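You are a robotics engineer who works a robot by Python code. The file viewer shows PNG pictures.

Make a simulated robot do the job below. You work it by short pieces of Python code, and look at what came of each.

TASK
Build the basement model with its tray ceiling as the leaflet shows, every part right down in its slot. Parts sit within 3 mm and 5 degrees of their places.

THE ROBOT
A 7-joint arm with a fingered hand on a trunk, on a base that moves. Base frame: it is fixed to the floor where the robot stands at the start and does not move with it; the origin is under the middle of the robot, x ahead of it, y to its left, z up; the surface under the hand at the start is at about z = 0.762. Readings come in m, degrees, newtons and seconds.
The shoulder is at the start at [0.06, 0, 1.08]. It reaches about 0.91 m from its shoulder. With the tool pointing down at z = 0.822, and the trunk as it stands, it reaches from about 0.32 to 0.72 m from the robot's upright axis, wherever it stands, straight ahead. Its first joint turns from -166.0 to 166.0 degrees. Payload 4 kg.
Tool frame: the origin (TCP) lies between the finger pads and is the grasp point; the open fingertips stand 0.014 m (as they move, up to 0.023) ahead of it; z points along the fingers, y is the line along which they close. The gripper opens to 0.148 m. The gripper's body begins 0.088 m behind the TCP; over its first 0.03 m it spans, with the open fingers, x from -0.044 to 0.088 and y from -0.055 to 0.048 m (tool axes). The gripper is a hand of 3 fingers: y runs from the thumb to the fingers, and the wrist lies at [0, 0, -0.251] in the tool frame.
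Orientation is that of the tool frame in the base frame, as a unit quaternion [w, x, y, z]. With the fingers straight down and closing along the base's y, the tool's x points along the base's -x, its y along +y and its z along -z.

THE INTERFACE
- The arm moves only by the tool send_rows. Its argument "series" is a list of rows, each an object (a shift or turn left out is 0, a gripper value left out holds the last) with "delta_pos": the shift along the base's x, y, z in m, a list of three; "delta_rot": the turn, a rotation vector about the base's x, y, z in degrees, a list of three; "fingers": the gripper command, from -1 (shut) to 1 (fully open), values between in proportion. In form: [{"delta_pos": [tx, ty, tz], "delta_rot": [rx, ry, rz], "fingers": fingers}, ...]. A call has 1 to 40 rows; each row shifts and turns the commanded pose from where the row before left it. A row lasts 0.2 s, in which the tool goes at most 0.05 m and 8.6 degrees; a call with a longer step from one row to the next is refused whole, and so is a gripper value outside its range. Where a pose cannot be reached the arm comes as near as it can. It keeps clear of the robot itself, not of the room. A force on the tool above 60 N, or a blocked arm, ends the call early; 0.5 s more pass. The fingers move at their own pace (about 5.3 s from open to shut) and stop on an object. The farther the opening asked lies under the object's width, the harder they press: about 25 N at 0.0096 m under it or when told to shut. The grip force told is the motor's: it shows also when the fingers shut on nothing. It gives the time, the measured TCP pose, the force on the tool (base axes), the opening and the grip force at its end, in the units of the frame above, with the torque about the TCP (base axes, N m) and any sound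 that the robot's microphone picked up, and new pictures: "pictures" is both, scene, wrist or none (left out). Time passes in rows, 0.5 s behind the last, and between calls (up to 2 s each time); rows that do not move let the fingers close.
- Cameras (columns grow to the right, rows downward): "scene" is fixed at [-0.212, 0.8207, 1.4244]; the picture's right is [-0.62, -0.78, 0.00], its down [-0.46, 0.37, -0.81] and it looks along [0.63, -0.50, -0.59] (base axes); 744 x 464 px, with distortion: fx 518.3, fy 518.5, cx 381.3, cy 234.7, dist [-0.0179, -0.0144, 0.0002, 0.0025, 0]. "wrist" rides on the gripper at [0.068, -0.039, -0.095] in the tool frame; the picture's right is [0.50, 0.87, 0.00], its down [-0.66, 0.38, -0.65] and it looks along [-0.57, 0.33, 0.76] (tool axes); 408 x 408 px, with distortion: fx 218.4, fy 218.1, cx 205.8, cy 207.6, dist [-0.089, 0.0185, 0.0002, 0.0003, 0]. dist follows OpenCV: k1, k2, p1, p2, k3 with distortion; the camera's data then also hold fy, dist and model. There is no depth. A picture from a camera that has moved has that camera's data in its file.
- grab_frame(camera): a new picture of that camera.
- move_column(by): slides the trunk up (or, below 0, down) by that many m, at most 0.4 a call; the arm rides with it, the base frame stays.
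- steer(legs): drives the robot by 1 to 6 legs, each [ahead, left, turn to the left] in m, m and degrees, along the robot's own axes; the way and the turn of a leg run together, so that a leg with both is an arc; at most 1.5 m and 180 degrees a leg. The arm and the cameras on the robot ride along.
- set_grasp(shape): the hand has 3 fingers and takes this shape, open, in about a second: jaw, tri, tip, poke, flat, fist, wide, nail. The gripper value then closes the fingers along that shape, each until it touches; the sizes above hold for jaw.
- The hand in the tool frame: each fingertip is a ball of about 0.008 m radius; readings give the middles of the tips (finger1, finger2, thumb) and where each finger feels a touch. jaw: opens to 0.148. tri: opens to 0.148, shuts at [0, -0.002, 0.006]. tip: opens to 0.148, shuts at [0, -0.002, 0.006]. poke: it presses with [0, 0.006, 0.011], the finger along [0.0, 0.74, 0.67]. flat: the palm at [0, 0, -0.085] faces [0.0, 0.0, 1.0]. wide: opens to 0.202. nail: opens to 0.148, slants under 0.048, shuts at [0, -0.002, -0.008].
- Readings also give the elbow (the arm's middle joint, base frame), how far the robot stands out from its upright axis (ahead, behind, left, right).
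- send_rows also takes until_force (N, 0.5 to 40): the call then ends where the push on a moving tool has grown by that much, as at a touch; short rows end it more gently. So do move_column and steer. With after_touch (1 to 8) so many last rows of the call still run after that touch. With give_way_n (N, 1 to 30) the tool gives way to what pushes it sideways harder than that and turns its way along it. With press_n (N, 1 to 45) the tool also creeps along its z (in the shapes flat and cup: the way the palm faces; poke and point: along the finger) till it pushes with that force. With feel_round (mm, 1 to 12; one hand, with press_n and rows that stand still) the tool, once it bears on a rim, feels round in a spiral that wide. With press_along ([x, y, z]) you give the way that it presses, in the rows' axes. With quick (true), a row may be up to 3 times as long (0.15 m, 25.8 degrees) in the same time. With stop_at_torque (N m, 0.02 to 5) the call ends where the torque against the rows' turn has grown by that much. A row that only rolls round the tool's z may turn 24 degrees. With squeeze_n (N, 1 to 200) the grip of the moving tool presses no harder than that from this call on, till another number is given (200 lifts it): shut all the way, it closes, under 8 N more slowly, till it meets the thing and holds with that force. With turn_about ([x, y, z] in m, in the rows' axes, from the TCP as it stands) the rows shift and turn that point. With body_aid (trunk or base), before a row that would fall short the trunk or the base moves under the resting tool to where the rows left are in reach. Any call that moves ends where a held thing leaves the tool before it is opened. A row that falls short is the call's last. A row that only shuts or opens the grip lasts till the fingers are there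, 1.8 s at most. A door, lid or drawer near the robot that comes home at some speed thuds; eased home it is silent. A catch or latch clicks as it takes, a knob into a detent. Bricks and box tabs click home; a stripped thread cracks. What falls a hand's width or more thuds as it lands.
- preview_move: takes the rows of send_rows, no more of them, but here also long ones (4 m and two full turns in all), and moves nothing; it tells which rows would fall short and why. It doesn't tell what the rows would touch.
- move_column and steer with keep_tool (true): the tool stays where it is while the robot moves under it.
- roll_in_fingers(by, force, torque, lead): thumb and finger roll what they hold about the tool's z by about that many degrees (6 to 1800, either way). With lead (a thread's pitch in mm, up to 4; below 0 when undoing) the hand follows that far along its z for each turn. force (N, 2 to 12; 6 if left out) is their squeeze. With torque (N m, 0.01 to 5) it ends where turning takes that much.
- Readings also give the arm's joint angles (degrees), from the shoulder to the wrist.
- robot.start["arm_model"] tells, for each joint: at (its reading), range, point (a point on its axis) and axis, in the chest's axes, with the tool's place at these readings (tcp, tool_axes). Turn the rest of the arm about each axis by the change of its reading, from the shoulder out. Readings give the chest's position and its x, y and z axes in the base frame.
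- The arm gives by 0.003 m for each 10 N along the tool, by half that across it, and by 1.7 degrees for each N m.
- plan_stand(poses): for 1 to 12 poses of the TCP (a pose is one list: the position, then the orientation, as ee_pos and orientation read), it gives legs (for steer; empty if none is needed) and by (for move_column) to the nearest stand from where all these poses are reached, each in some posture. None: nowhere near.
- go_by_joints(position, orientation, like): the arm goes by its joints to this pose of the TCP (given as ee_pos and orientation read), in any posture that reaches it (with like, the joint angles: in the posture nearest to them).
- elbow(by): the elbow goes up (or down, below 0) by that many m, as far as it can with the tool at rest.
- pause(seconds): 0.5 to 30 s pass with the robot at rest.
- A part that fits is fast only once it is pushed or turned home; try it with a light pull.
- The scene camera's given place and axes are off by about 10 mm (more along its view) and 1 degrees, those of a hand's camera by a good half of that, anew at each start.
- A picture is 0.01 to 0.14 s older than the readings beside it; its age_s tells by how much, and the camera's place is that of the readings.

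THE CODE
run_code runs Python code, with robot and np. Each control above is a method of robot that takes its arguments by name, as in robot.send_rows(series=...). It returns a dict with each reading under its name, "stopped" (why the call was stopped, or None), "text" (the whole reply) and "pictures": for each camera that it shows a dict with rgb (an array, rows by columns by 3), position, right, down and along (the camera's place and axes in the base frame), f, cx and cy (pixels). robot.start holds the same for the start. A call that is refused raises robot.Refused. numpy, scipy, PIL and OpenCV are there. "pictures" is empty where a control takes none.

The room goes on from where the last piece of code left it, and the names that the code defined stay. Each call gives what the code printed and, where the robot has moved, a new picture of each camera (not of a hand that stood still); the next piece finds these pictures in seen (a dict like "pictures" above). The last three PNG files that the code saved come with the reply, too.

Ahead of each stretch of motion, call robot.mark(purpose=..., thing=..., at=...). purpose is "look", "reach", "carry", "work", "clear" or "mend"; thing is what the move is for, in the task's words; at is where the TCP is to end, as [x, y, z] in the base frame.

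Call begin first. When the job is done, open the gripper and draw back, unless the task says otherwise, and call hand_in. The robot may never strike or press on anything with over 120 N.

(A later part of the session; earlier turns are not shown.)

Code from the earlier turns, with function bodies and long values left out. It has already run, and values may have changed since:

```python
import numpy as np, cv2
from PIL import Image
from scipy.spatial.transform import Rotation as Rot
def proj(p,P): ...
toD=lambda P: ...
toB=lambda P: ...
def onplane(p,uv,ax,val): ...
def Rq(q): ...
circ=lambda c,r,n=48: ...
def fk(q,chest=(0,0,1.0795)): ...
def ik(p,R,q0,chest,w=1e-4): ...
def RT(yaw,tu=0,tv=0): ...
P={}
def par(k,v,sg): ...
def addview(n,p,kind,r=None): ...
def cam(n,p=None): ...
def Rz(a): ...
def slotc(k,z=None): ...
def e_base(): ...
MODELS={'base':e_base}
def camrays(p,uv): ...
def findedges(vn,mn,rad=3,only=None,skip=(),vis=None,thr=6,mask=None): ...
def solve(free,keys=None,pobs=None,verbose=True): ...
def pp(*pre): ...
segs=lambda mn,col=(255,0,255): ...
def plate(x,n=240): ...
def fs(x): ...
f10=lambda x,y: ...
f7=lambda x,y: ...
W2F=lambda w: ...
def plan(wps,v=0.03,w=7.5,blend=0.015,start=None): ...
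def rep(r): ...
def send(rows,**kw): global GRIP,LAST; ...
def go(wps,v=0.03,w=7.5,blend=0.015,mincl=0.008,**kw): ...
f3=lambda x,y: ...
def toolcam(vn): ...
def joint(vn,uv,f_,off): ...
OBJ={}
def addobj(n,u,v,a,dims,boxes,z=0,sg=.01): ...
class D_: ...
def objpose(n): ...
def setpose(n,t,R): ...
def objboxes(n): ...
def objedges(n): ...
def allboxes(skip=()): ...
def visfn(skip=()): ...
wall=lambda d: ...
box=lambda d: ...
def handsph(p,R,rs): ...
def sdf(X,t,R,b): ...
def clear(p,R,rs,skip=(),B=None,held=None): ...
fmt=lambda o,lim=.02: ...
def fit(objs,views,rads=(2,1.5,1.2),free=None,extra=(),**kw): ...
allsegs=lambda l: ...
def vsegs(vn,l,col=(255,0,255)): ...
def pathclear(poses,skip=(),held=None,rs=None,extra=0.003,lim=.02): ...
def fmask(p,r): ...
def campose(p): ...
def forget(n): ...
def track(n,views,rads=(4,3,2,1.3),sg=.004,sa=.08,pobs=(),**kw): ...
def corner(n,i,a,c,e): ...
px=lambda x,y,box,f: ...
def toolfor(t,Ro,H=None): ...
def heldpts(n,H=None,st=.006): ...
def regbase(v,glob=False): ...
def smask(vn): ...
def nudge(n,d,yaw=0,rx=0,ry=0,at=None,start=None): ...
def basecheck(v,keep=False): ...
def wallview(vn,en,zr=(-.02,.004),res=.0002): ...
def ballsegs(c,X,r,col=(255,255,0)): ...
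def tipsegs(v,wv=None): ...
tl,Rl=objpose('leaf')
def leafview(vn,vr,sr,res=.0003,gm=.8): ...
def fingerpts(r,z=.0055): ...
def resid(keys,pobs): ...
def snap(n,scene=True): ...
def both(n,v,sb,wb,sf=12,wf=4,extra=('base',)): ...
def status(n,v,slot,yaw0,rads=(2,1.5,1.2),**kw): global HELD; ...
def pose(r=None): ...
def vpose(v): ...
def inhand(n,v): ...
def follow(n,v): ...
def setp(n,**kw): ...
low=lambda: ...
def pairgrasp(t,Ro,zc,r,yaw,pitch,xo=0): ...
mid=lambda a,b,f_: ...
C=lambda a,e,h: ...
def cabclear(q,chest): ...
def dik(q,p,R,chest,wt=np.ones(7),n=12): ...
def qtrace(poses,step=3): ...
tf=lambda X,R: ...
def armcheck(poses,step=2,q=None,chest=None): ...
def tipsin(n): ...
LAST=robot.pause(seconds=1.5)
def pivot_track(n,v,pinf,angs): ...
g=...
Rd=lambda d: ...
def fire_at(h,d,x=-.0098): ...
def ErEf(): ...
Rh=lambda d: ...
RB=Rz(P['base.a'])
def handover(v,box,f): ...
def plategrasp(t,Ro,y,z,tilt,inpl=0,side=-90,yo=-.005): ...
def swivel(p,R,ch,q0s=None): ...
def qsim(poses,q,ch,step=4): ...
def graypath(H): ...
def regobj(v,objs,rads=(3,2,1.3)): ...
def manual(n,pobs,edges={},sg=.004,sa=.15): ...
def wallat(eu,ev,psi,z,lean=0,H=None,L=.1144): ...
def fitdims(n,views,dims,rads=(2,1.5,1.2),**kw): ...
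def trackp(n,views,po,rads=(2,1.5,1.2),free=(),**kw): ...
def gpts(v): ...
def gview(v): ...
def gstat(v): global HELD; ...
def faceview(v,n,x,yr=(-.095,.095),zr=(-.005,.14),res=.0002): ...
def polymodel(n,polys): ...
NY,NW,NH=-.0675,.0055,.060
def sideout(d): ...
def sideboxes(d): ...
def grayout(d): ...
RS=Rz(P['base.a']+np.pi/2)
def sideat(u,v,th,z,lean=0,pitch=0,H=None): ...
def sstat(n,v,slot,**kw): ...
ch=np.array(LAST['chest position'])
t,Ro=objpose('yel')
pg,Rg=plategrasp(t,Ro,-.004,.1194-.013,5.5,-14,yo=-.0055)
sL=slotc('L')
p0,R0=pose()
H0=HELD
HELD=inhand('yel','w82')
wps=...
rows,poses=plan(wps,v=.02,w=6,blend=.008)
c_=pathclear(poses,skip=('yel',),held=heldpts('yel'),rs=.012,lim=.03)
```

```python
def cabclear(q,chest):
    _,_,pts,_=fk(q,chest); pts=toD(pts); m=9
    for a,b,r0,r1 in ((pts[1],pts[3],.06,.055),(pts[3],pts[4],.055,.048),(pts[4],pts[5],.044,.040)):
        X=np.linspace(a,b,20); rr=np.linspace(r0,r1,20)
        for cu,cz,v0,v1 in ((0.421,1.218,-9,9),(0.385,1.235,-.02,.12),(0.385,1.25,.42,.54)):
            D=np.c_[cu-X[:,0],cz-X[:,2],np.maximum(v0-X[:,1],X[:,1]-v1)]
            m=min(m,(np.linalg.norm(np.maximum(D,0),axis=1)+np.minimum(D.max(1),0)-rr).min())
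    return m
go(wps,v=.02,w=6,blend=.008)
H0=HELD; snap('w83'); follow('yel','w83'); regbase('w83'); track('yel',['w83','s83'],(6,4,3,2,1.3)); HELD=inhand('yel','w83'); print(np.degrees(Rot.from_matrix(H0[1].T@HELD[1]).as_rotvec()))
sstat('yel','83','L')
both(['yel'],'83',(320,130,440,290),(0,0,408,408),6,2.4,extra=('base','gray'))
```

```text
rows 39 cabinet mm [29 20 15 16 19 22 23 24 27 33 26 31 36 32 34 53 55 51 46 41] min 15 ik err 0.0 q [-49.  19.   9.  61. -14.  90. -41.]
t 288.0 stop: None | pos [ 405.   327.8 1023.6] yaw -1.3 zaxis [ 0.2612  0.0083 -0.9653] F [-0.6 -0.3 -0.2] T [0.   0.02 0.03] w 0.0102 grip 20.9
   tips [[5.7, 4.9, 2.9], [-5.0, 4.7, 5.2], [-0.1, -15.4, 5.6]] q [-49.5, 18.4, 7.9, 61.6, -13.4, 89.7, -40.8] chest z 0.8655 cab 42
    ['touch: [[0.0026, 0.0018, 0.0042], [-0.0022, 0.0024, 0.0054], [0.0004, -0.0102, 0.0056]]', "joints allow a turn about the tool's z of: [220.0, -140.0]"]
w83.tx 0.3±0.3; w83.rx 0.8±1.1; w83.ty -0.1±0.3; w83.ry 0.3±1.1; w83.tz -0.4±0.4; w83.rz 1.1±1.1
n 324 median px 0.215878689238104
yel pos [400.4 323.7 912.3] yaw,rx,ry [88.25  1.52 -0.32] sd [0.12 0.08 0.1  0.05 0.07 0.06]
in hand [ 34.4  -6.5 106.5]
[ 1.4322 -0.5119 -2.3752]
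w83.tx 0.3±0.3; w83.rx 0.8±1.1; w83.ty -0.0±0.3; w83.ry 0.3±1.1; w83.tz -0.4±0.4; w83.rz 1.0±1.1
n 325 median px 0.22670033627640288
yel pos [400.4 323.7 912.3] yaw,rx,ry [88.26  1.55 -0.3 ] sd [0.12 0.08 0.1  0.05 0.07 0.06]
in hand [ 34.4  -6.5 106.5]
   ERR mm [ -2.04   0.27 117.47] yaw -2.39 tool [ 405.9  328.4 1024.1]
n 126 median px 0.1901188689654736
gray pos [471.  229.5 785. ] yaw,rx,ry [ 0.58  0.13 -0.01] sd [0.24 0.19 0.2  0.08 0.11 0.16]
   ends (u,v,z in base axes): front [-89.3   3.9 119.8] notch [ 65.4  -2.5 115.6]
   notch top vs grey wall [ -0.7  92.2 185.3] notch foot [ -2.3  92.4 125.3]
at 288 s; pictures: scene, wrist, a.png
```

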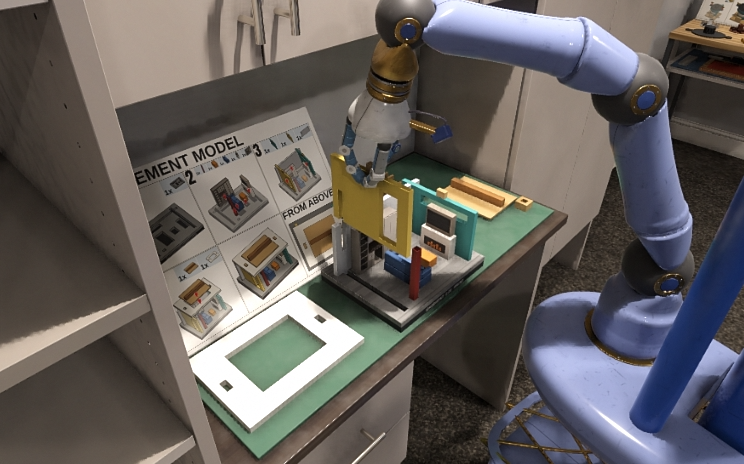

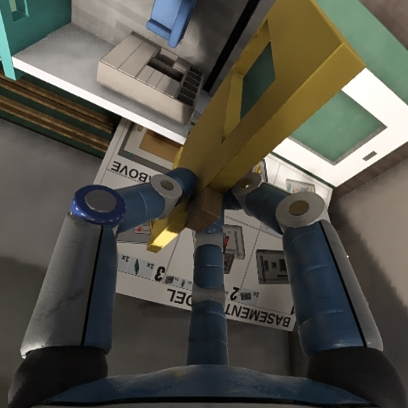

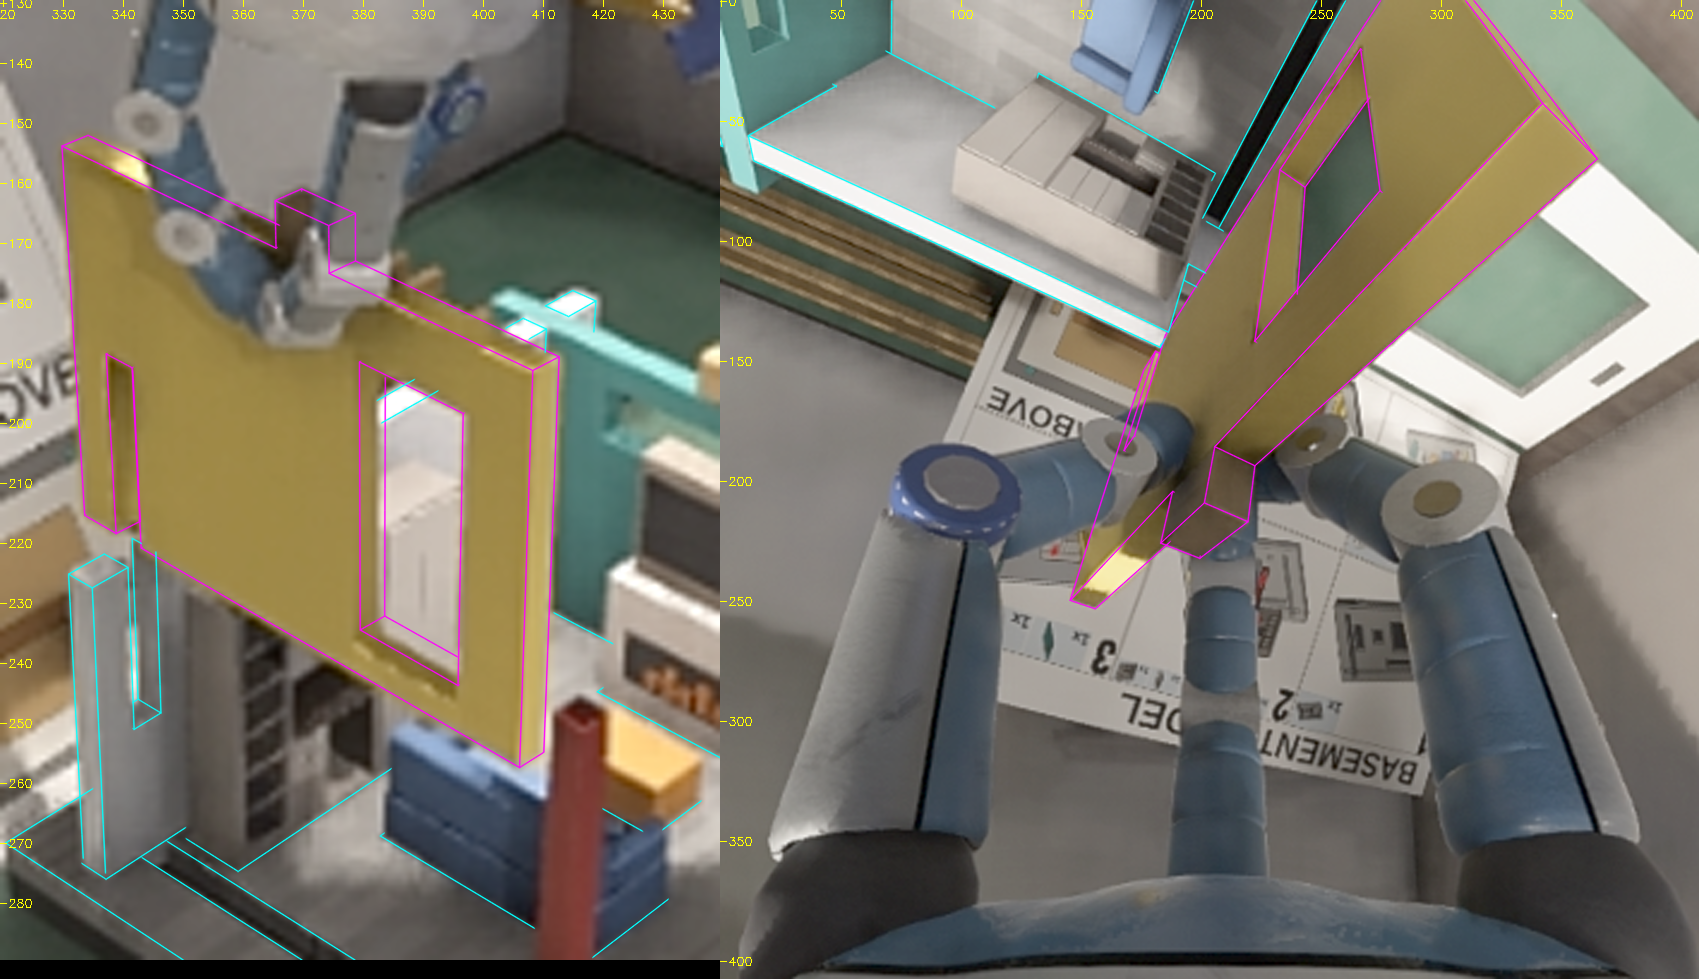

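```python
P['yel.z0']=.0115
go([toolfor(sL+[0,0,.1125],RS)],v=.003,w=1.2)
sstat('yel','84','L')
```

```text
rows 5 cabinet mm [41 45 48] min 42 ik err 0.0 q [-50.  17.   8.  65. -14.  87. -42.]
t 289.4 stop: None | pos [ 404.2  328.7 1020.4] yaw 1.0 zaxis [ 0.2883  0.0119 -0.9575] F [0.  0.1 0. ] T [-0.04  0.02 -0.01] w 0.0102 grip 20.9
   tips [[5.7, 4.9, 2.9], [-5.0, 4.7, 5.2], [-0.1, -15.4, 5.6]] q [-49.8, 16.6, 8.2, 65.3, -14.6, 86.6, -42.0] chest z 0.8655 cab 51
    ['touch: [[0.0028, 0.0018, 0.0046], [-0.0017, 0.0018, 0.0054], [0.0002, -0.01, 0.0058]]', "joints allow a turn about the tool's z of: [220.0, -130.0]"]
w84.tx -0.5±0.4; w84.rx 1.3±1.1; w84.ty -0.4±0.4; w84.ry -1.2±1.2; w84.tz -0.3±0.4; w84.rz -0.3±1.1
n 335 median px 0.24634791775231593
yel pos [403.2 323.8 907.7] yaw,rx,ry [90.42 -0.3   0.04] sd [0.11 0.08 0.1  0.05 0.07 0.06]
in hand [ 34.5  -7.  107.4]
   ERR mm [  0.74   0.37 112.89] yaw -0.23 tool [ 404.8  329.7 1020.6]
n 127 median px 0.21685887344850457
gray pos [470.7 229.3 785.1] yaw,rx,ry [ 0.42 -0.01  0.17] sd [0.25 0.18 0.19 0.08 0.11 0.16]
   ends (u,v,z in base axes): front [-86.7   0.7 112.4] notch [ 68.2   0.1 113.2]
   notch top vs grey wall [ -0.2  94.9 183. ] notch foot [  0.3  94.9 123. ]
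at 289 s; pictures: scene, wrist
```

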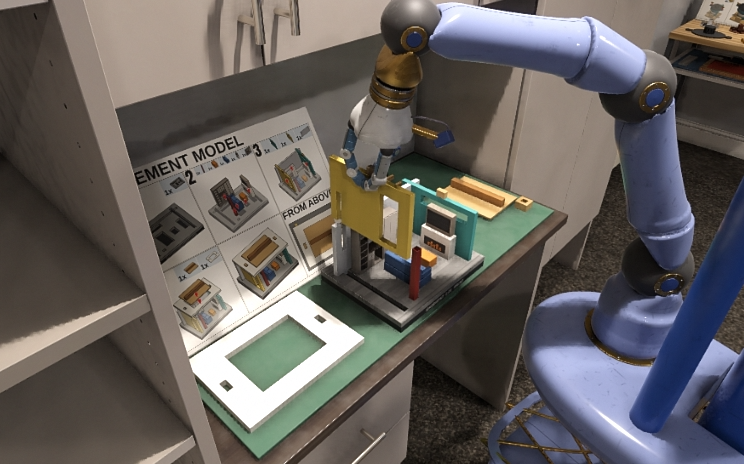

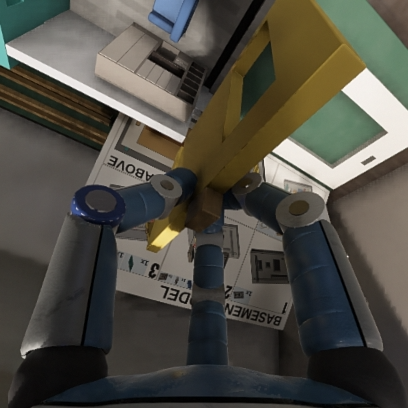

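```python
go([nudge('yel',[-.3,-.2,-55],.15,0,.2),nudge('yel',[-.4,-.3,-110],.2,0,.25)],v=.005,blend=0,until_force=4)
sstat('yel','85','L')
both(['yel'],'85',(320,180,440,330),(100,0,400,300),6,3,extra=('base','gray'))
```

```text
rows 25 cabinet mm [49 48 48 48 48 48 49 51 54 57 62 67 70] min 48 ik err 0.0 q [-49.  16.   8.  86. -15.  67. -38.]
t 294.7 stop: None | pos [403.5 328.3 909.5] yaw 1.3 zaxis [ 0.2883  0.0148 -0.9574] F [-0.3  0.1 -1.6] T [0.   0.03 0.  ] w 0.0103 grip 20.6
   tips [[5.2, 5.2, 3.1], [-5.0, 4.7, 5.2], [-0.1, -15.4, 5.6]] q [-48.8, 15.0, 8.5, 87.1, -15.5, 66.9, -37.8] chest z 0.8655 cab 73
    ['touch: [-, [-0.0022, 0.002, 0.0059], [-0.0009, -0.0099, 0.0052]]', "joints allow a turn about the tool's z of: [220.0, -140.0]"]
w85.tx -0.1±0.3; w85.rx 0.2±1.3; w85.ty 0.3±0.3; w85.ry -0.1±1.3; w85.tz -0.5±0.4; w85.rz -0.4±1.1
n 246 median px 0.2620540790650414
yel pos [403.7 324.  797.8] yaw,rx,ry [89.92 -0.44 -0.2 ] sd [0.15 0.11 0.12 0.09 0.09 0.08]
in hand [ 33.5  -6.  107. ]
   ERR mm [1.27 0.59 2.98] yaw -0.72 tool [404.6 329.  910. ]
n 80 median px 0.16544532564661957
gray pos [470.8 229.4 784.7] yaw,rx,ry [0.42 0.04 0.08] sd [0.28 0.24 0.2  0.18 0.12 0.22]
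   ends (u,v,z in base axes): front [-86.1   1.7   2.3] notch [68.8 -0.3  3.5]
   notch top vs grey wall [ 0.5 94.3 73.5] notch foot [ 1.1 94.5 13.5]
at 295 s; pictures: scene, wrist, a.png
```

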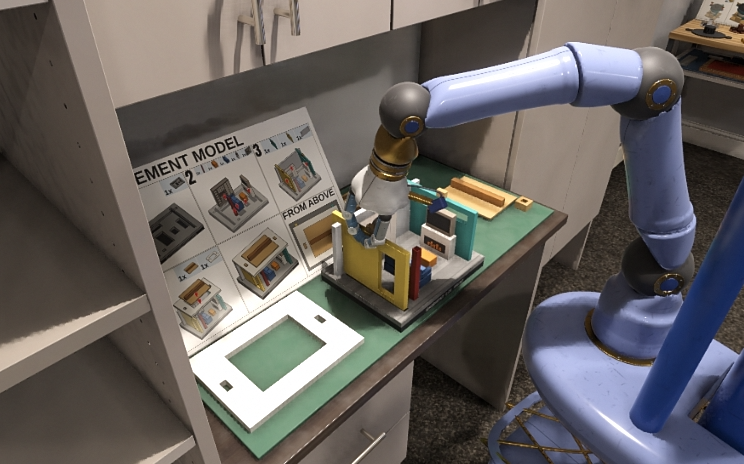

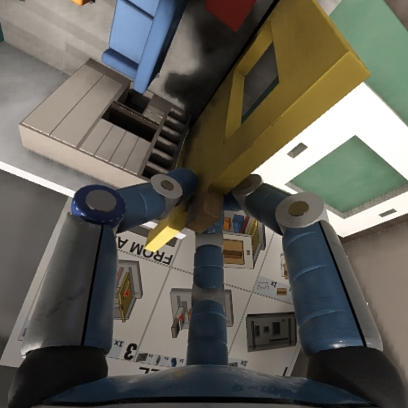

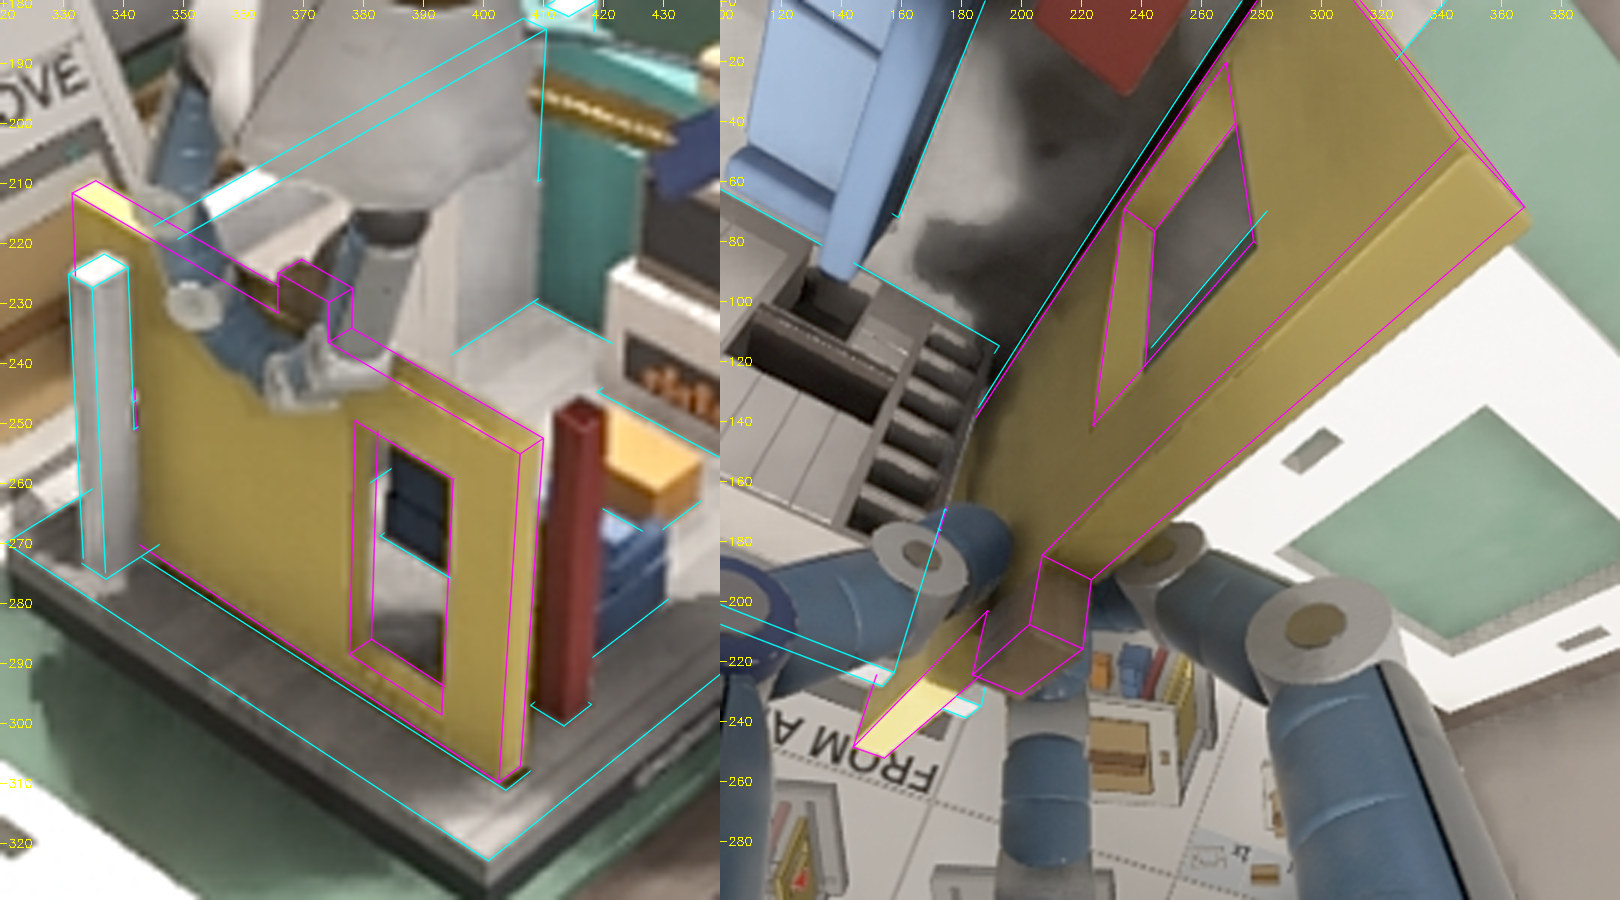

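```python
def wc(n,x,y,z): return lambda:objpose(n)[0]+objpose(n)[1]@[x*P[n+'.t']/2,y*P[n+'.l']/2,z*P[n+'.h']]
def ends(n,slot):
    t,R=objpose(n); print('   ends: front',np.round((t+R@[0,.0874,0]-slotc(slot))@RB*1000,1),'notch',np.round((t+R@[0,NY,0]-slotc(slot))@RB*1000,1))
manual('yel',[('w85',wc('yel',-1,1,1),(348.5,51),.5),('w85',wc('yel',1,1,1),(371,74.5),.5),('w85',wc('yel',-1,-1,1),(144,248),.5)],sg=.001,sa=.02)
track('yel',['w85','s85'],(3,2,1.3)); ends('yel','L'); HELD=inhand('yel','w85')
both(['yel'],'85',(320,200,420,330),(100,0,400,300),7,3,extra=('base',))
```

```text
n 6 median px 0.20180357920884262
yel [402.9 324.3 798.2] [89.56  0.14 -0.07]
n 291 median px 0.26481317748639704
yel pos [402.9 323.8 798.4] yaw,rx,ry [89.64  0.09  0.07] sd [0.13 0.1  0.11 0.06 0.08 0.06]
   ends: front [-86.9   1.9   3.6] notch [67.9 -0.8  3.4]
in hand [ 34.1  -6.2 106.3]
at 295 s; pictures: a.png
```

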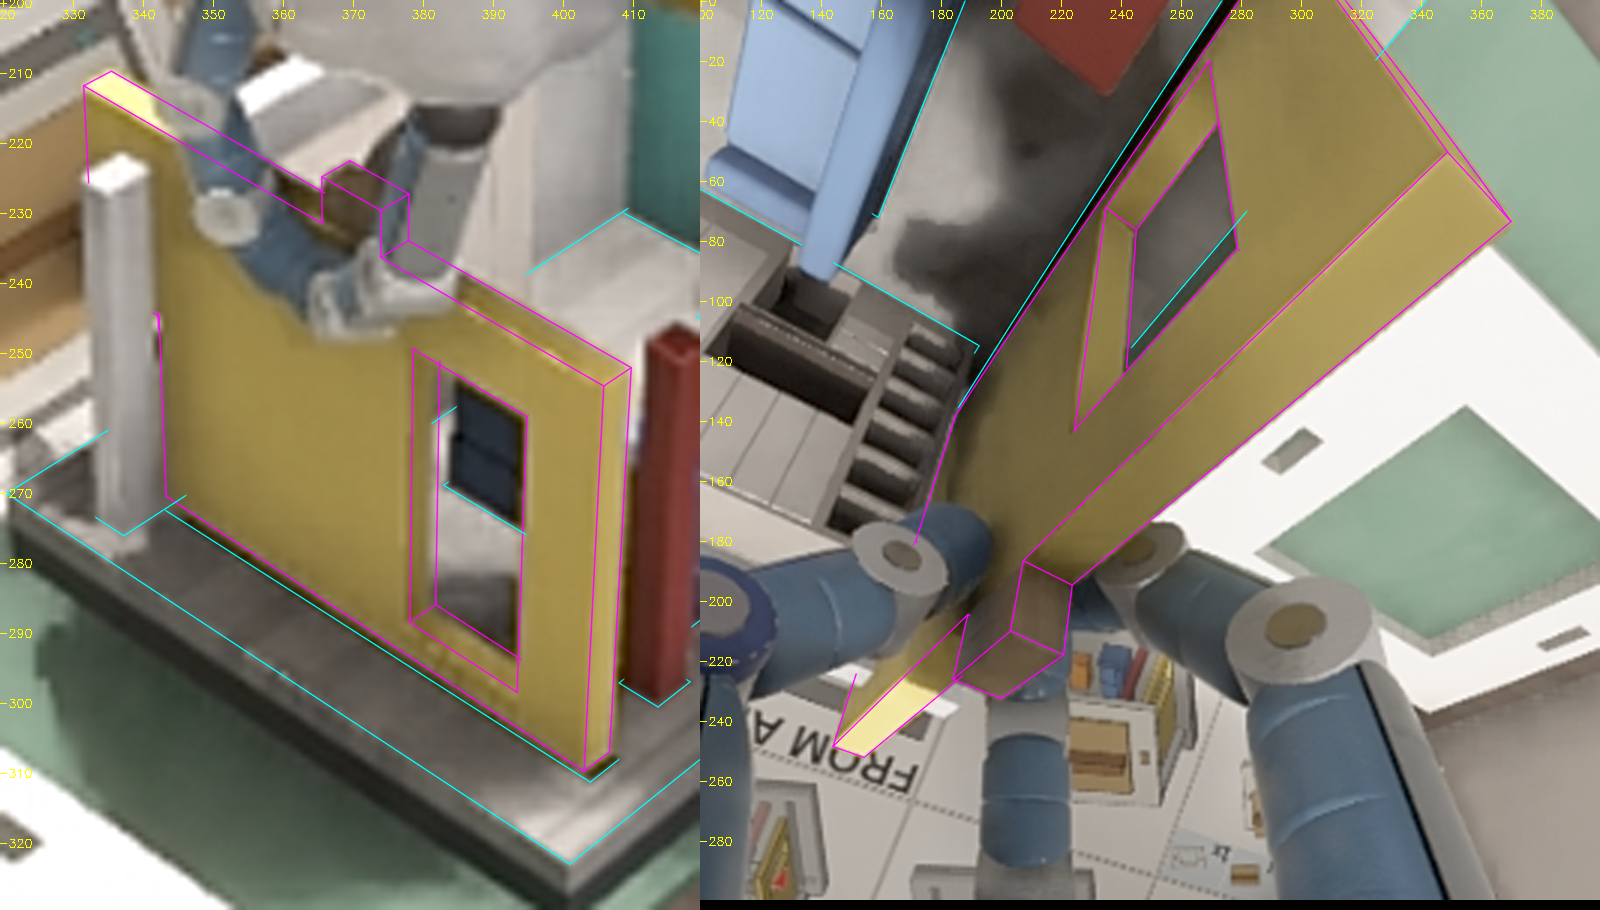

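```python
go([nudge('yel',[-.3,-.3,-2.0],.85)],v=.002,w=.5)
status('yel','86','L',90,rads=(4,3,2,1.3),skip=['bot']); ends('yel','L')
both(['yel'],'86',(385,280,420,320),(215,0,295,80),22,11,extra=('base',))
```

```text
rows 4 cabinet mm [72 73] min 72 ik err 0.0 q [-49.  15.   9.  87. -15.  66. -39.]
t 295.6 stop: None | pos [403.4 328.2 906.8] yaw 1.9 zaxis [ 0.2882  0.0182 -0.9574] F [-0.7 -0.  -0.5] T [0.02 0.02 0.01] w 0.0103 grip 21.1
   tips [[5.2, 5.2, 3.1], [-5.0, 4.7, 5.2], [-0.1, -15.4, 5.6]] q [-48.7, 14.9, 8.6, 87.7, -15.4, 66.3, -38.3] chest z 0.8655 cab 75
    ['touch: [-, [-0.0023, 0.002, 0.0049], [-0.0003, -0.0097, 0.0047]]', "joints allow a turn about the tool's z of: [220.0, -140.0]"]
w86.tx -0.7±0.3; w86.rx 0.0±1.3; w86.ty 0.3±0.3; w86.ry -1.0±1.2; w86.tz -0.6±0.3; w86.rz -0.4±1.0
n 253 median px 0.26718596572283015
yel pos [402.8 323.2 795.8] yaw,rx,ry [89.58 -0.15  0.38] sd [0.14 0.13 0.13 0.07 0.09 0.08]
in hand [ 33.8  -6.9 106.2]
   ERR mm [ 0.33 -0.2   0.99] yaw -1.06 tool [404.1 329.2 907.3]
   ends: front [-87.1   1.4   0.8] notch [67.8 -1.5  1.2]
at 296 s; pictures: scene, wrist, a.png
```

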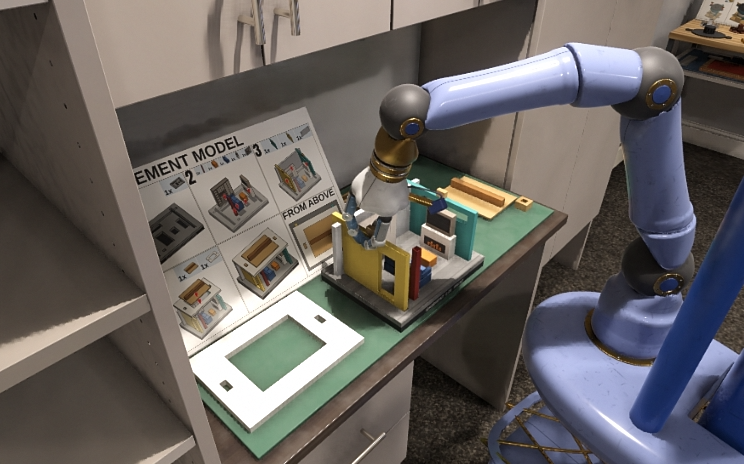

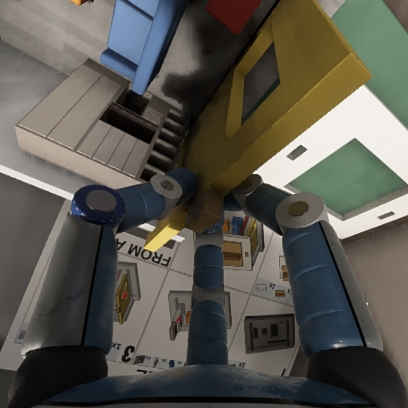

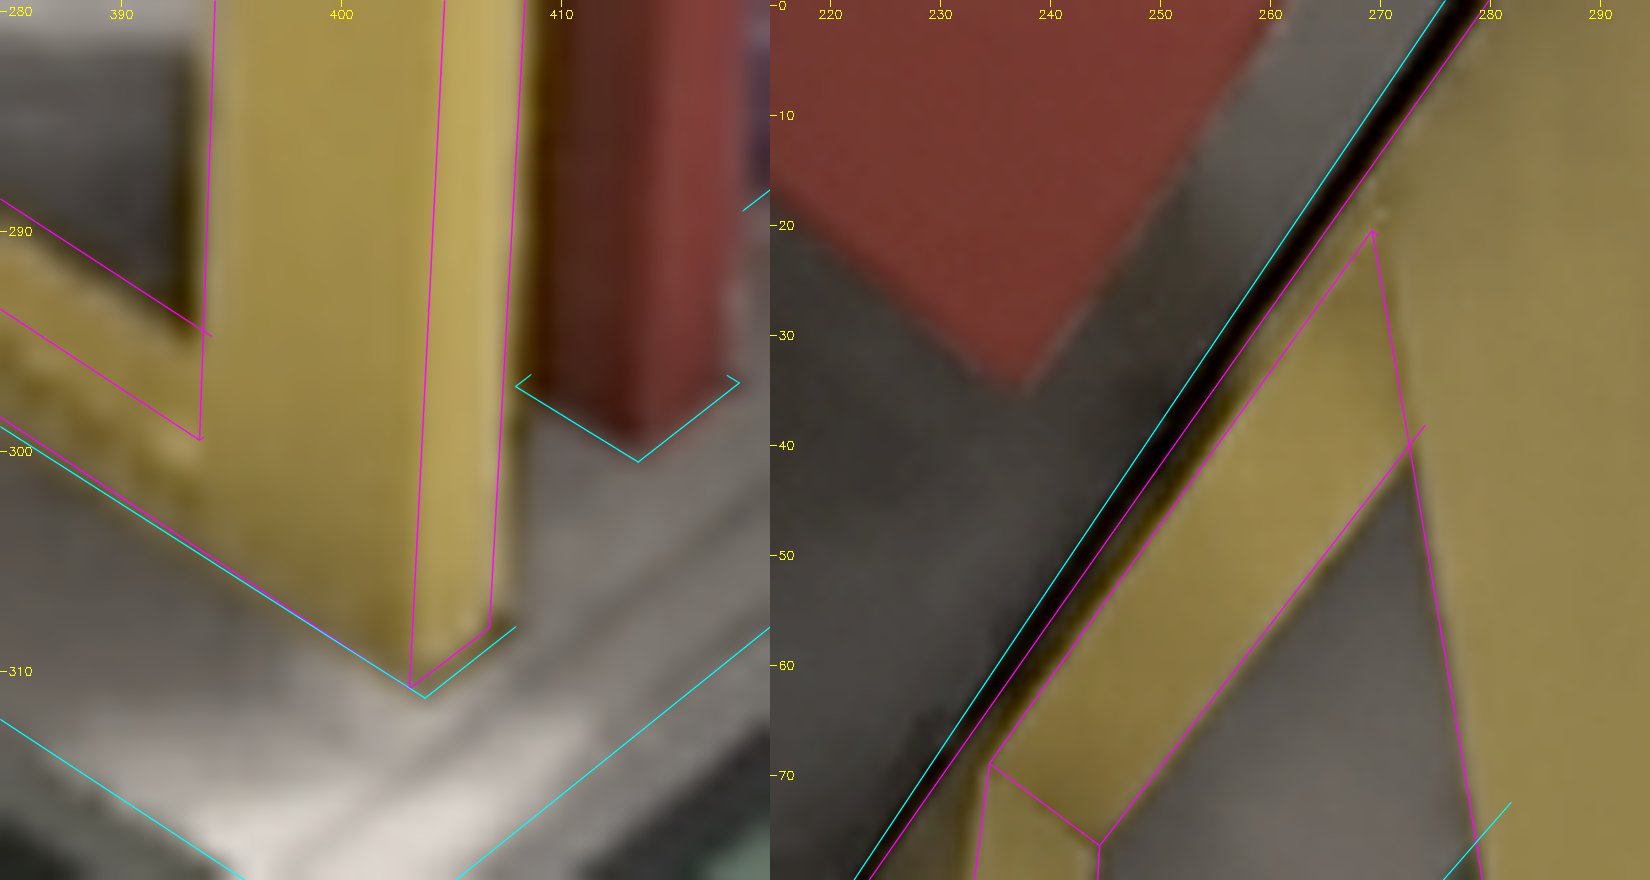

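```python
def slotgap(v,slot,h,xs=np.arange(-.07,.061,.02)):
    c=cam(v); im=c['rgb'].astype(np.float32); ys=np.arange(-.009,.002,.0001); O=[]
    for x in xs:
        X=slotc(slot)+(np.stack(np.broadcast_arrays(x+np.linspace(-.004,.004,9)[:,None],ys[None,:],h),-1))@RB.T
        uv=proj(c,toB(X.reshape(-1,3))).reshape(9,-1,2).astype(np.float32)
        if uv.min()<1: continue
        pr=cv2.remap(im,uv[...,0],uv[...,1],cv2.INTER_CUBIC).mean(0); L=pr.mean(1); gq=np.gradient(L); i=gq.argmin(); j=i+gq[i:].argmax()
        print('x %d rim %.1f wall %.1f'%(x*1000,ys[i]*1000,ys[j]*1000))
print(toD(cam('w86')['position'])-sL)
slotgap('w86','L',.001); print(); slotgap('w85','L',.0035); print(); slotgap('w75','R',.002)
```

```text
[-0.0899 -0.0375  0.1865]
x -50 rim -5.7 wall -1.9
x -30 rim -5.8 wall -2.3
x -9 rim -5.9 wall -4.7
x 10 rim -6.2 wall -4.8
x 30 rim -6.9 wall -5.0
x 50 rim -5.7 wall 0.1

x -50 rim -6.2 wall -1.6
x -30 rim -6.3 wall -1.9
x -9 rim -6.1 wall -4.3
x 10 rim -6.3 wall -4.7
x 30 rim -6.6 wall -5.0
x 50 rim -6.2 wall -4.5

x -70 rim -5.7 wall -4.6
x -50 rim -5.7 wall -4.5
x -30 rim -5.7 wall -4.5
x -9 rim -5.8 wall -4.3
x 10 rim -5.8 wall -4.3
x 30 rim -5.7 wall -4.1
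x 50 rim -5.9 wall -4.1
at 296 s; pictures: none, as the robot has not moved
```

```python
go([nudge('yel',[-.2,-.35,0],.8),nudge('yel',[-.2,-.35,-13.5],.8)],v=.002,w=.4,blend=0,until_force=6)
status('yel','87','L',90,rads=(4,3,2,1.3),skip=['bot']); ends('yel','L')
both(['yel'],'87',(320,200,420,330),(100,0,400,300),7,3,extra=('base','gray'))
```

```text
rows 11 cabinet mm [74 74 76 79 81 83] min 74 ik err 0.0 q [-48.  15.   9.  90. -16.  64. -39.]
t 298.7 stop: stopped in row 11: the force on the tool changed by as much as was asked; the commanded pose now lies on the row's line, as far along as the tool got | pos [402.6 328.5 897.4] yaw 3.0 zaxis [ 0.2881  0.0208 -0.9574] F [-0.8 -0.7  1.5] T [-0.03 -0.01  0.02] w 0.011 grip 21.3
   tips [[4.6, 6.0, 2.8], [-5.6, 4.8, 5.7], [0.0, -14.3, 5.2]] q [-48.4, 14.9, 8.8, 89.5, -15.5, 64.3, -38.9] chest z 0.8654 cab 82
    ['touch: [-, [-0.0028, 0.0027, 0.0052], [0.0005, -0.01, 0.0063]]', "joints allow a turn about the tool's z of: [220.0, -140.0]", "stopped in row 11: the force on the tool changed by as much as was asked; the commanded pose now lies on the row's line, as far along as the tool got"]
w87.tx -0.3±0.3; w87.rx 0.7±1.3; w87.ty 0.2±0.2; w87.ry -0.6±1.2; w87.tz -1.0±0.3; w87.rz 0.0±1.0
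n 253 median px 0.2575416740997374
yel pos [402.4 322.7 785.7] yaw,rx,ry [90.16 -0.13  0.73] sd [0.14 0.13 0.12 0.08 0.09 0.07]
in hand [ 33.9  -7.3 106.3]
   ERR mm [-0.03 -0.74 -9.19] yaw -0.48 tool [403.8 329.1 897.3]
   ends: front [-87.4  -0.   -9.4] notch [67.5 -1.3 -9. ]
at 299 s; pictures: scene, wrist, a.png
```

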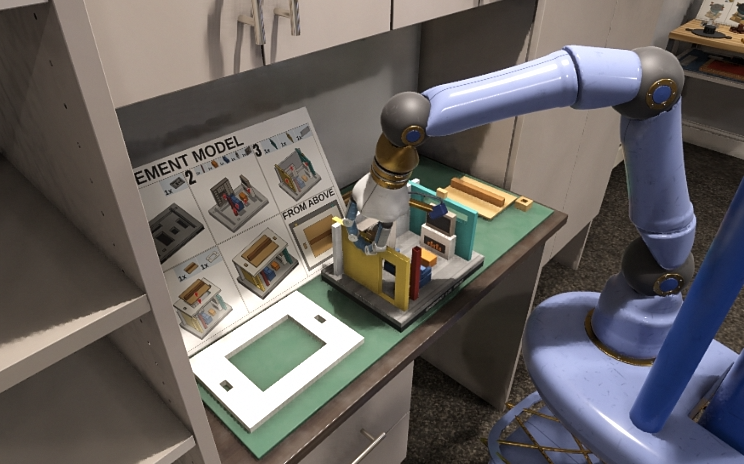

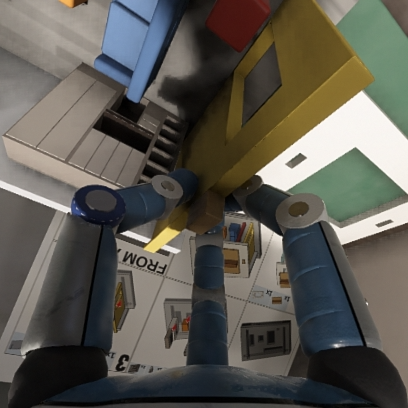

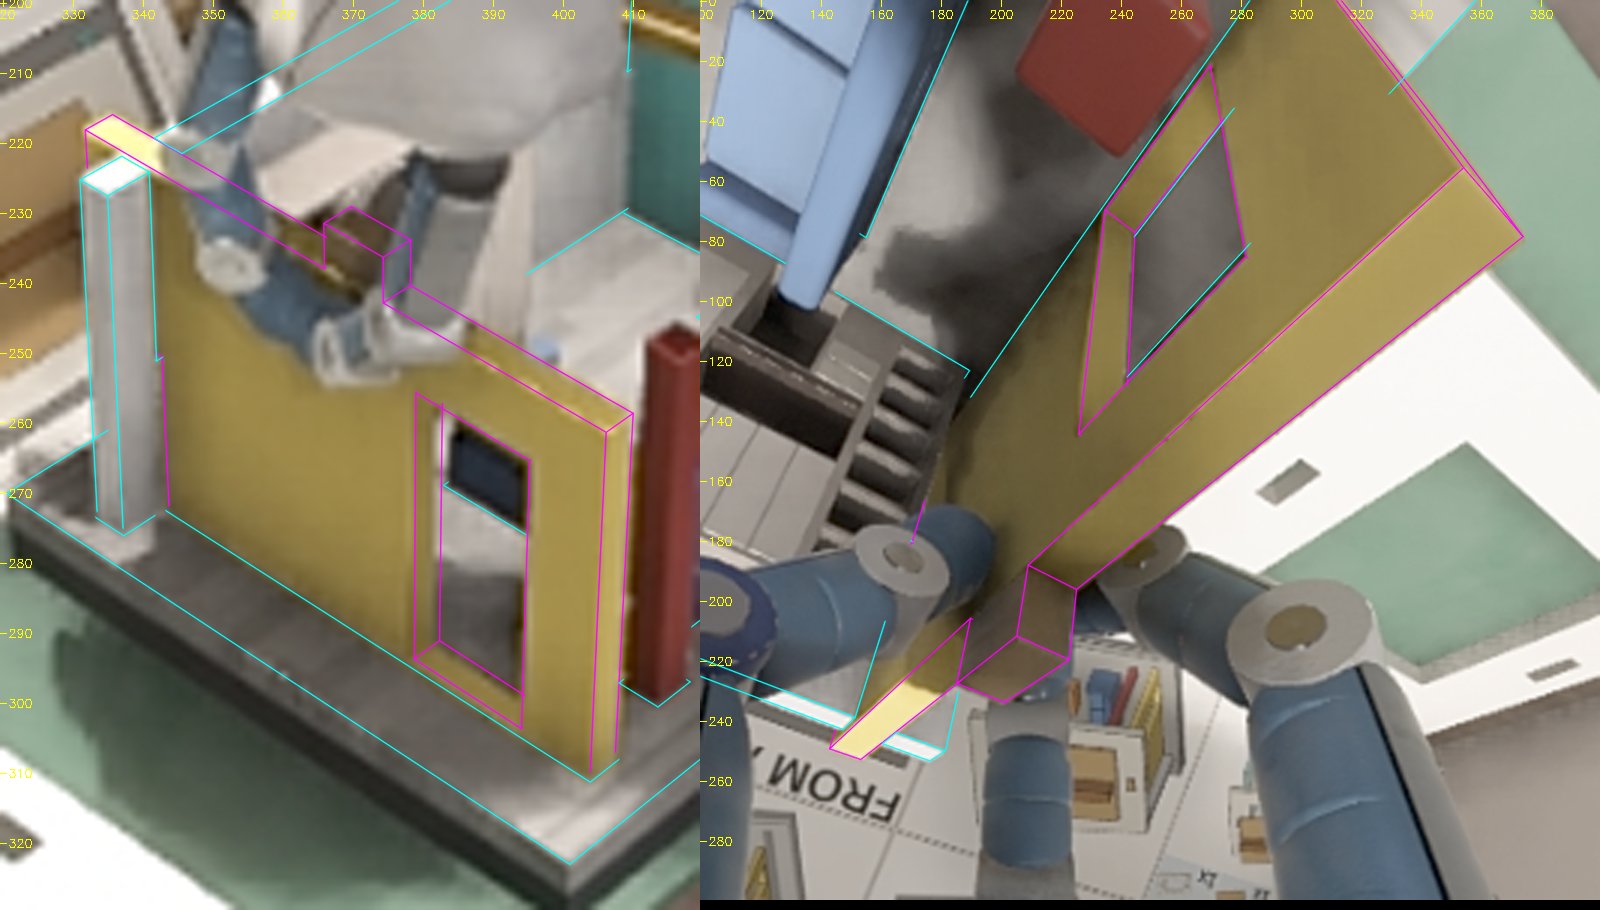

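```python
print(fmt(clear(*pose(),.028,skip=('yel',)),.03))
robot.mark(purpose='clear',thing='yellow side wall',at=toB(pose()[0]).tolist())
send([{'fingers':W2F(.038)}])
snap('w88'); regbase('w88'); track('yel',['w88','s88'],(4,3,2,1.3),skip=['bot']); ends('yel','L'); tipsin('yel'); basecheck('s88')
def topview(v,z,ur,vr,res=.0003,gm=1.):
    c=cam(v); us=np.arange(ur[1],ur[0],-res); vs=np.arange(vr[1],vr[0],-res)
    X=np.stack(np.broadcast_arrays(us[:,None],vs[None,:],z),-1); uv=proj(c,toB(X.reshape(-1,3))).reshape(X.shape[:2]+(2,)).astype(np.float32)
    im=np.ascontiguousarray(g(cv2.remap(c['rgb'],uv[...,0],uv[...,1],cv2.INTER_CUBIC),gm))
    for y in np.arange(np.ceil(vr[0]*50)/50,vr[1],.02): X_=int((vr[1]-y)/res); cv2.line(im,(X_,0),(X_,12),(255,0,0)); cv2.putText(im,'%d'%round(y*1000),(X_-12,26),0,.4,(255,0,0))
    for x in np.arange(np.ceil(ur[0]*50)/50,ur[1],.02): Y_=int((ur[1]-x)/res); cv2.line(im,(0,Y_),(12,Y_),(255,0,0)); cv2.putText(im,'%d'%round(x*1000),(14,Y_+4),0,.4,(255,0,0))
    return im
Image.fromarray(topview('s88',.7815,(.29,.54),(.39,.69),.00025,1.5)).save('a.png')
print(tl)
Image.fromarray(leafview('w40',(.234,.38),(0,.15),.00015)).save('b.png')
```

```text
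fire:th 22.6 gray:f2 24.2
t 300.2 stop: None | pos [402.7 328.7 897.2] yaw 2.7 zaxis [ 0.2863  0.0204 -0.9579] F [-0.3 -0.1  0.3] T [ 0.01 -0.01  0.  ] w 0.0389 grip 0.1
   tips [[23.5, 13.0, 6.5], [-23.3, 13.6, 6.5], [0.3, -27.4, 6.1]] q [-48.4, 14.9, 8.8, 89.5, -15.5, 64.3, -38.9] chest z 0.8655 cab 82
    ['mean force: [0.09, -0.21, 0.52]', "joints allow a turn about the tool's z of: [220.0, -140.0]"]
w88.tx -0.3±0.3; w88.rx 0.8±1.3; w88.ty 0.3±0.2; w88.ry -0.8±1.3; w88.tz -0.9±0.3; w88.rz 0.1±1.0
n 244 median px 0.22007422310297958
yel pos [402.6 322.8 785.7] yaw,rx,ry [90.14 -0.31  0.19] sd [0.15 0.13 0.14 0.09 0.09 0.07]
   ends: front [-87.2   0.1  -9.6] notch [67.7 -1.2 -8.7]
tips in part [[18.3, 19.6, 98.5], [20.9, -25.2, 111.8], [-21.1, -4.5, 105.0]]
base shift mm,mm,mrad [-0.13  0.17  0.93]
[0.511 0.234 0.773]
at 300 s; pictures: scene, wrist, a.png, b.png
```

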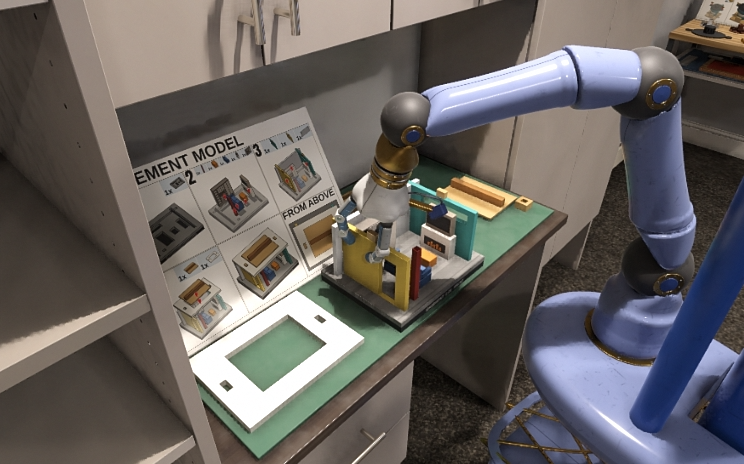

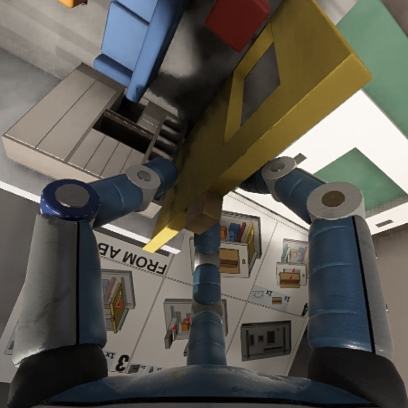

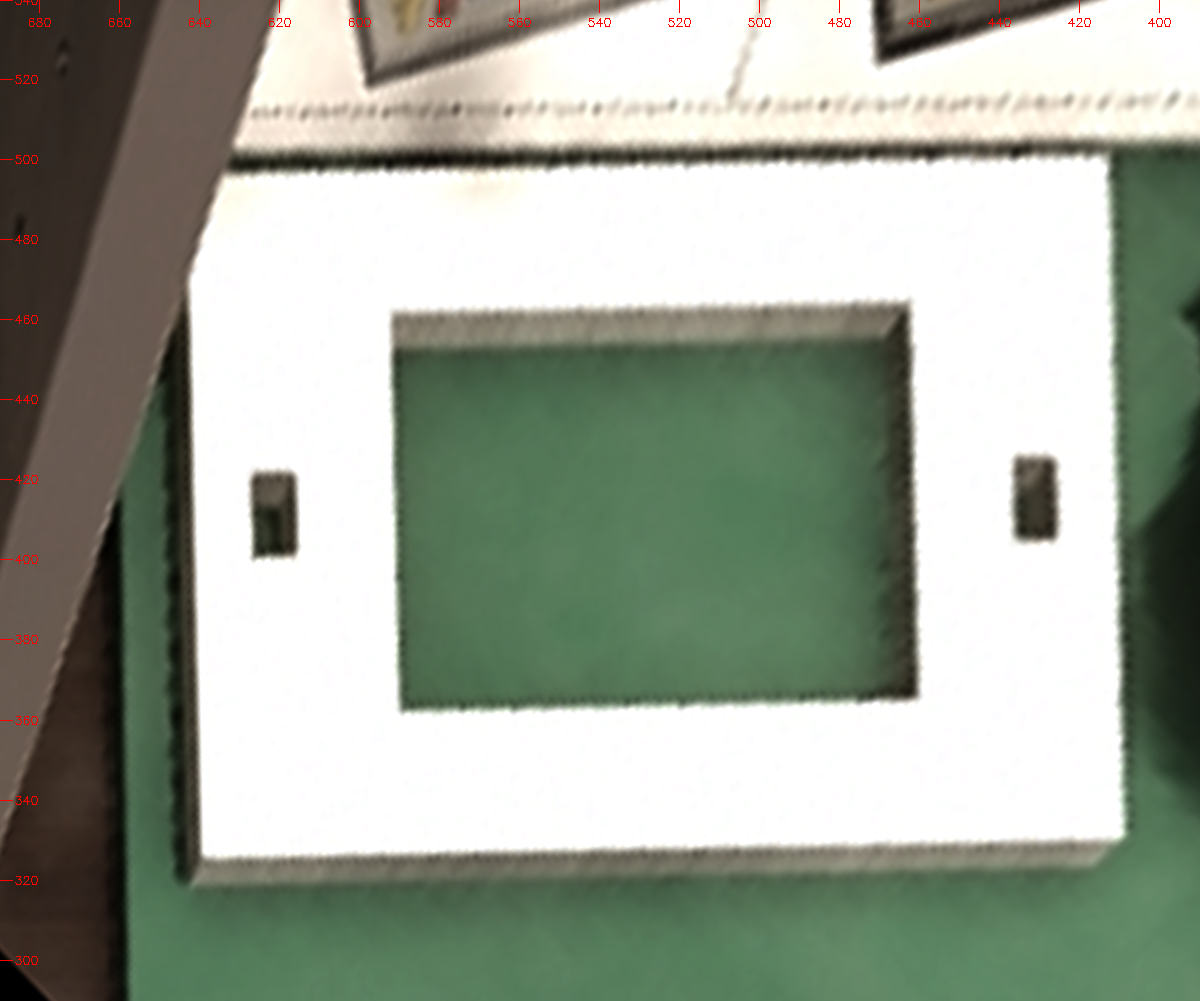

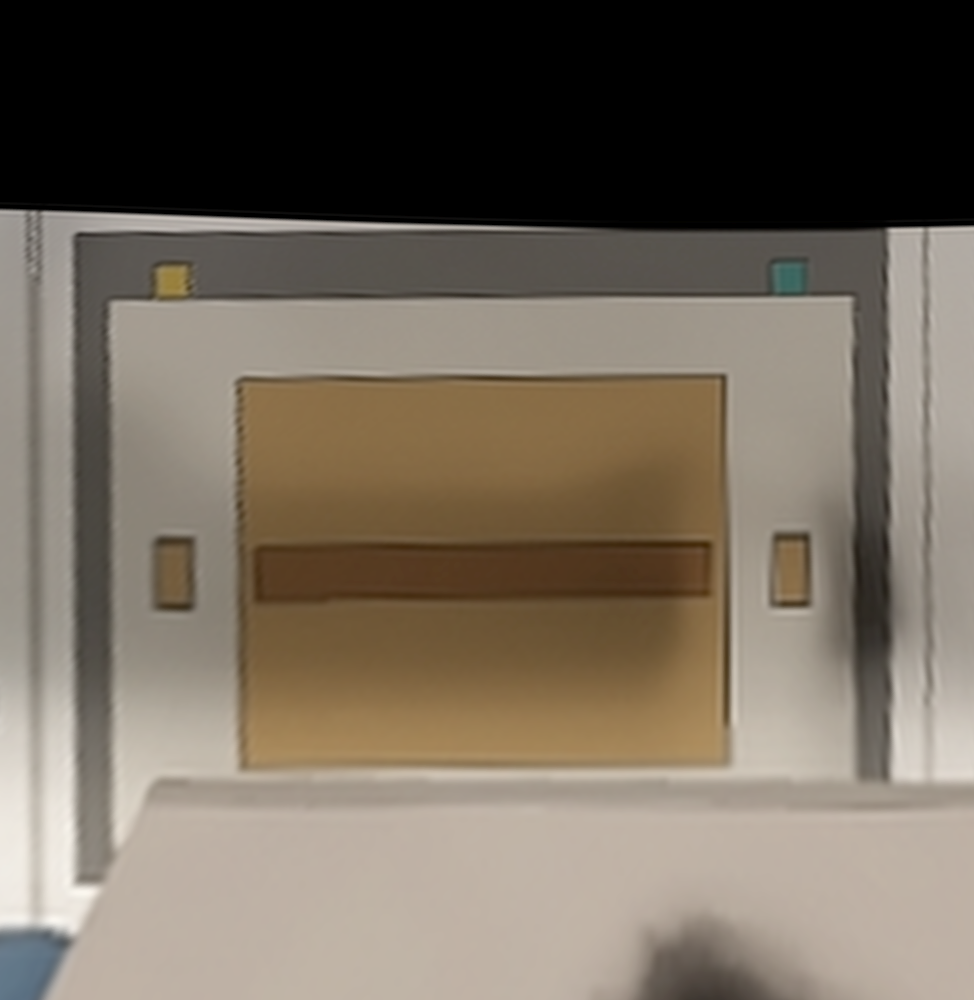

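```python
setpose('yel',sL+[.0001,-.0003,-.0097],Rz(np.radians(90.4)))
addobj('frame',.413,.526,-1.2,dict(x=(.170,.001),y=(.230,.001),h=(.010,.001),ox=(.100,.001),oy=(.130,.001),hx=(.021,.0005),hy=(.011,.0005),hc=(.095,.0005)),
  lambda d:[(-d.x/2,-d.ox/2,-d.y/2,d.y/2,0,d.h),(d.ox/2,d.x/2,-d.y/2,d.y/2,0,d.h),(-d.ox/2,d.ox/2,d.oy/2,d.y/2,0,d.h),(-d.ox/2,d.ox/2,-d.y/2,-d.oy/2,0,d.h)])
def framemodel():
    d=D_(); d.__dict__.update({k:P['frame.'+k] for k in OBJ['frame']['dims']}); t,R=objpose('frame'); E={}
    for nm,cy,a,b in (('out',0,d.x,d.y),('in',0,d.ox,d.oy),('hL',d.hc,d.hx,d.hy),('hR',-d.hc,d.hx,d.hy)):
        C=[(-a/2,cy-b/2),(-a/2,cy+b/2),(a/2,cy+b/2),(a/2,cy-b/2)]
        for i,c in enumerate(C):
            c2=C[(i+1)%4]
            E['top.%s%d'%(nm,i)]=(t+R@[*c,d.h],t+R@[*c2,d.h])
            if nm[0]!='h': E['bot.%s%d'%(nm,i)]=(t+R@[*c,0],t+R@[*c2,0]); E['ver.%s%d'%(nm,i)]=(t+R@[*c,0],t+R@[*c,d.h])
    return E
MODELS['frame']=framemodel
fit(['frame'],['s88','w88','w83','w72'],(3,2,1.5,1.2)); pp('frame'); forget('frame')
both(['frame'],'88',(185,280,375,440),(240,60,408,260),5,4,extra=())
```

```text
n 412 median px 0.10357034933024778
frame.u 412.4±0.1; frame.v 527.1±0.1; frame.a 21.1±0.9; frame.z 0.0±0.0; frame.rx 0.0±0.0; frame.ry 0.0±0.0; frame.x 169.9±0.2; frame.y 230.3±0.2; frame.h 11.2±0.1; frame.ox 99.5±0.1; frame.oy 129.4±0.2; frame.hx 21.1±0.3; frame.hy 10.8±0.3; frame.hc 95.0±0.2
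at 300 s; pictures: a.png
```

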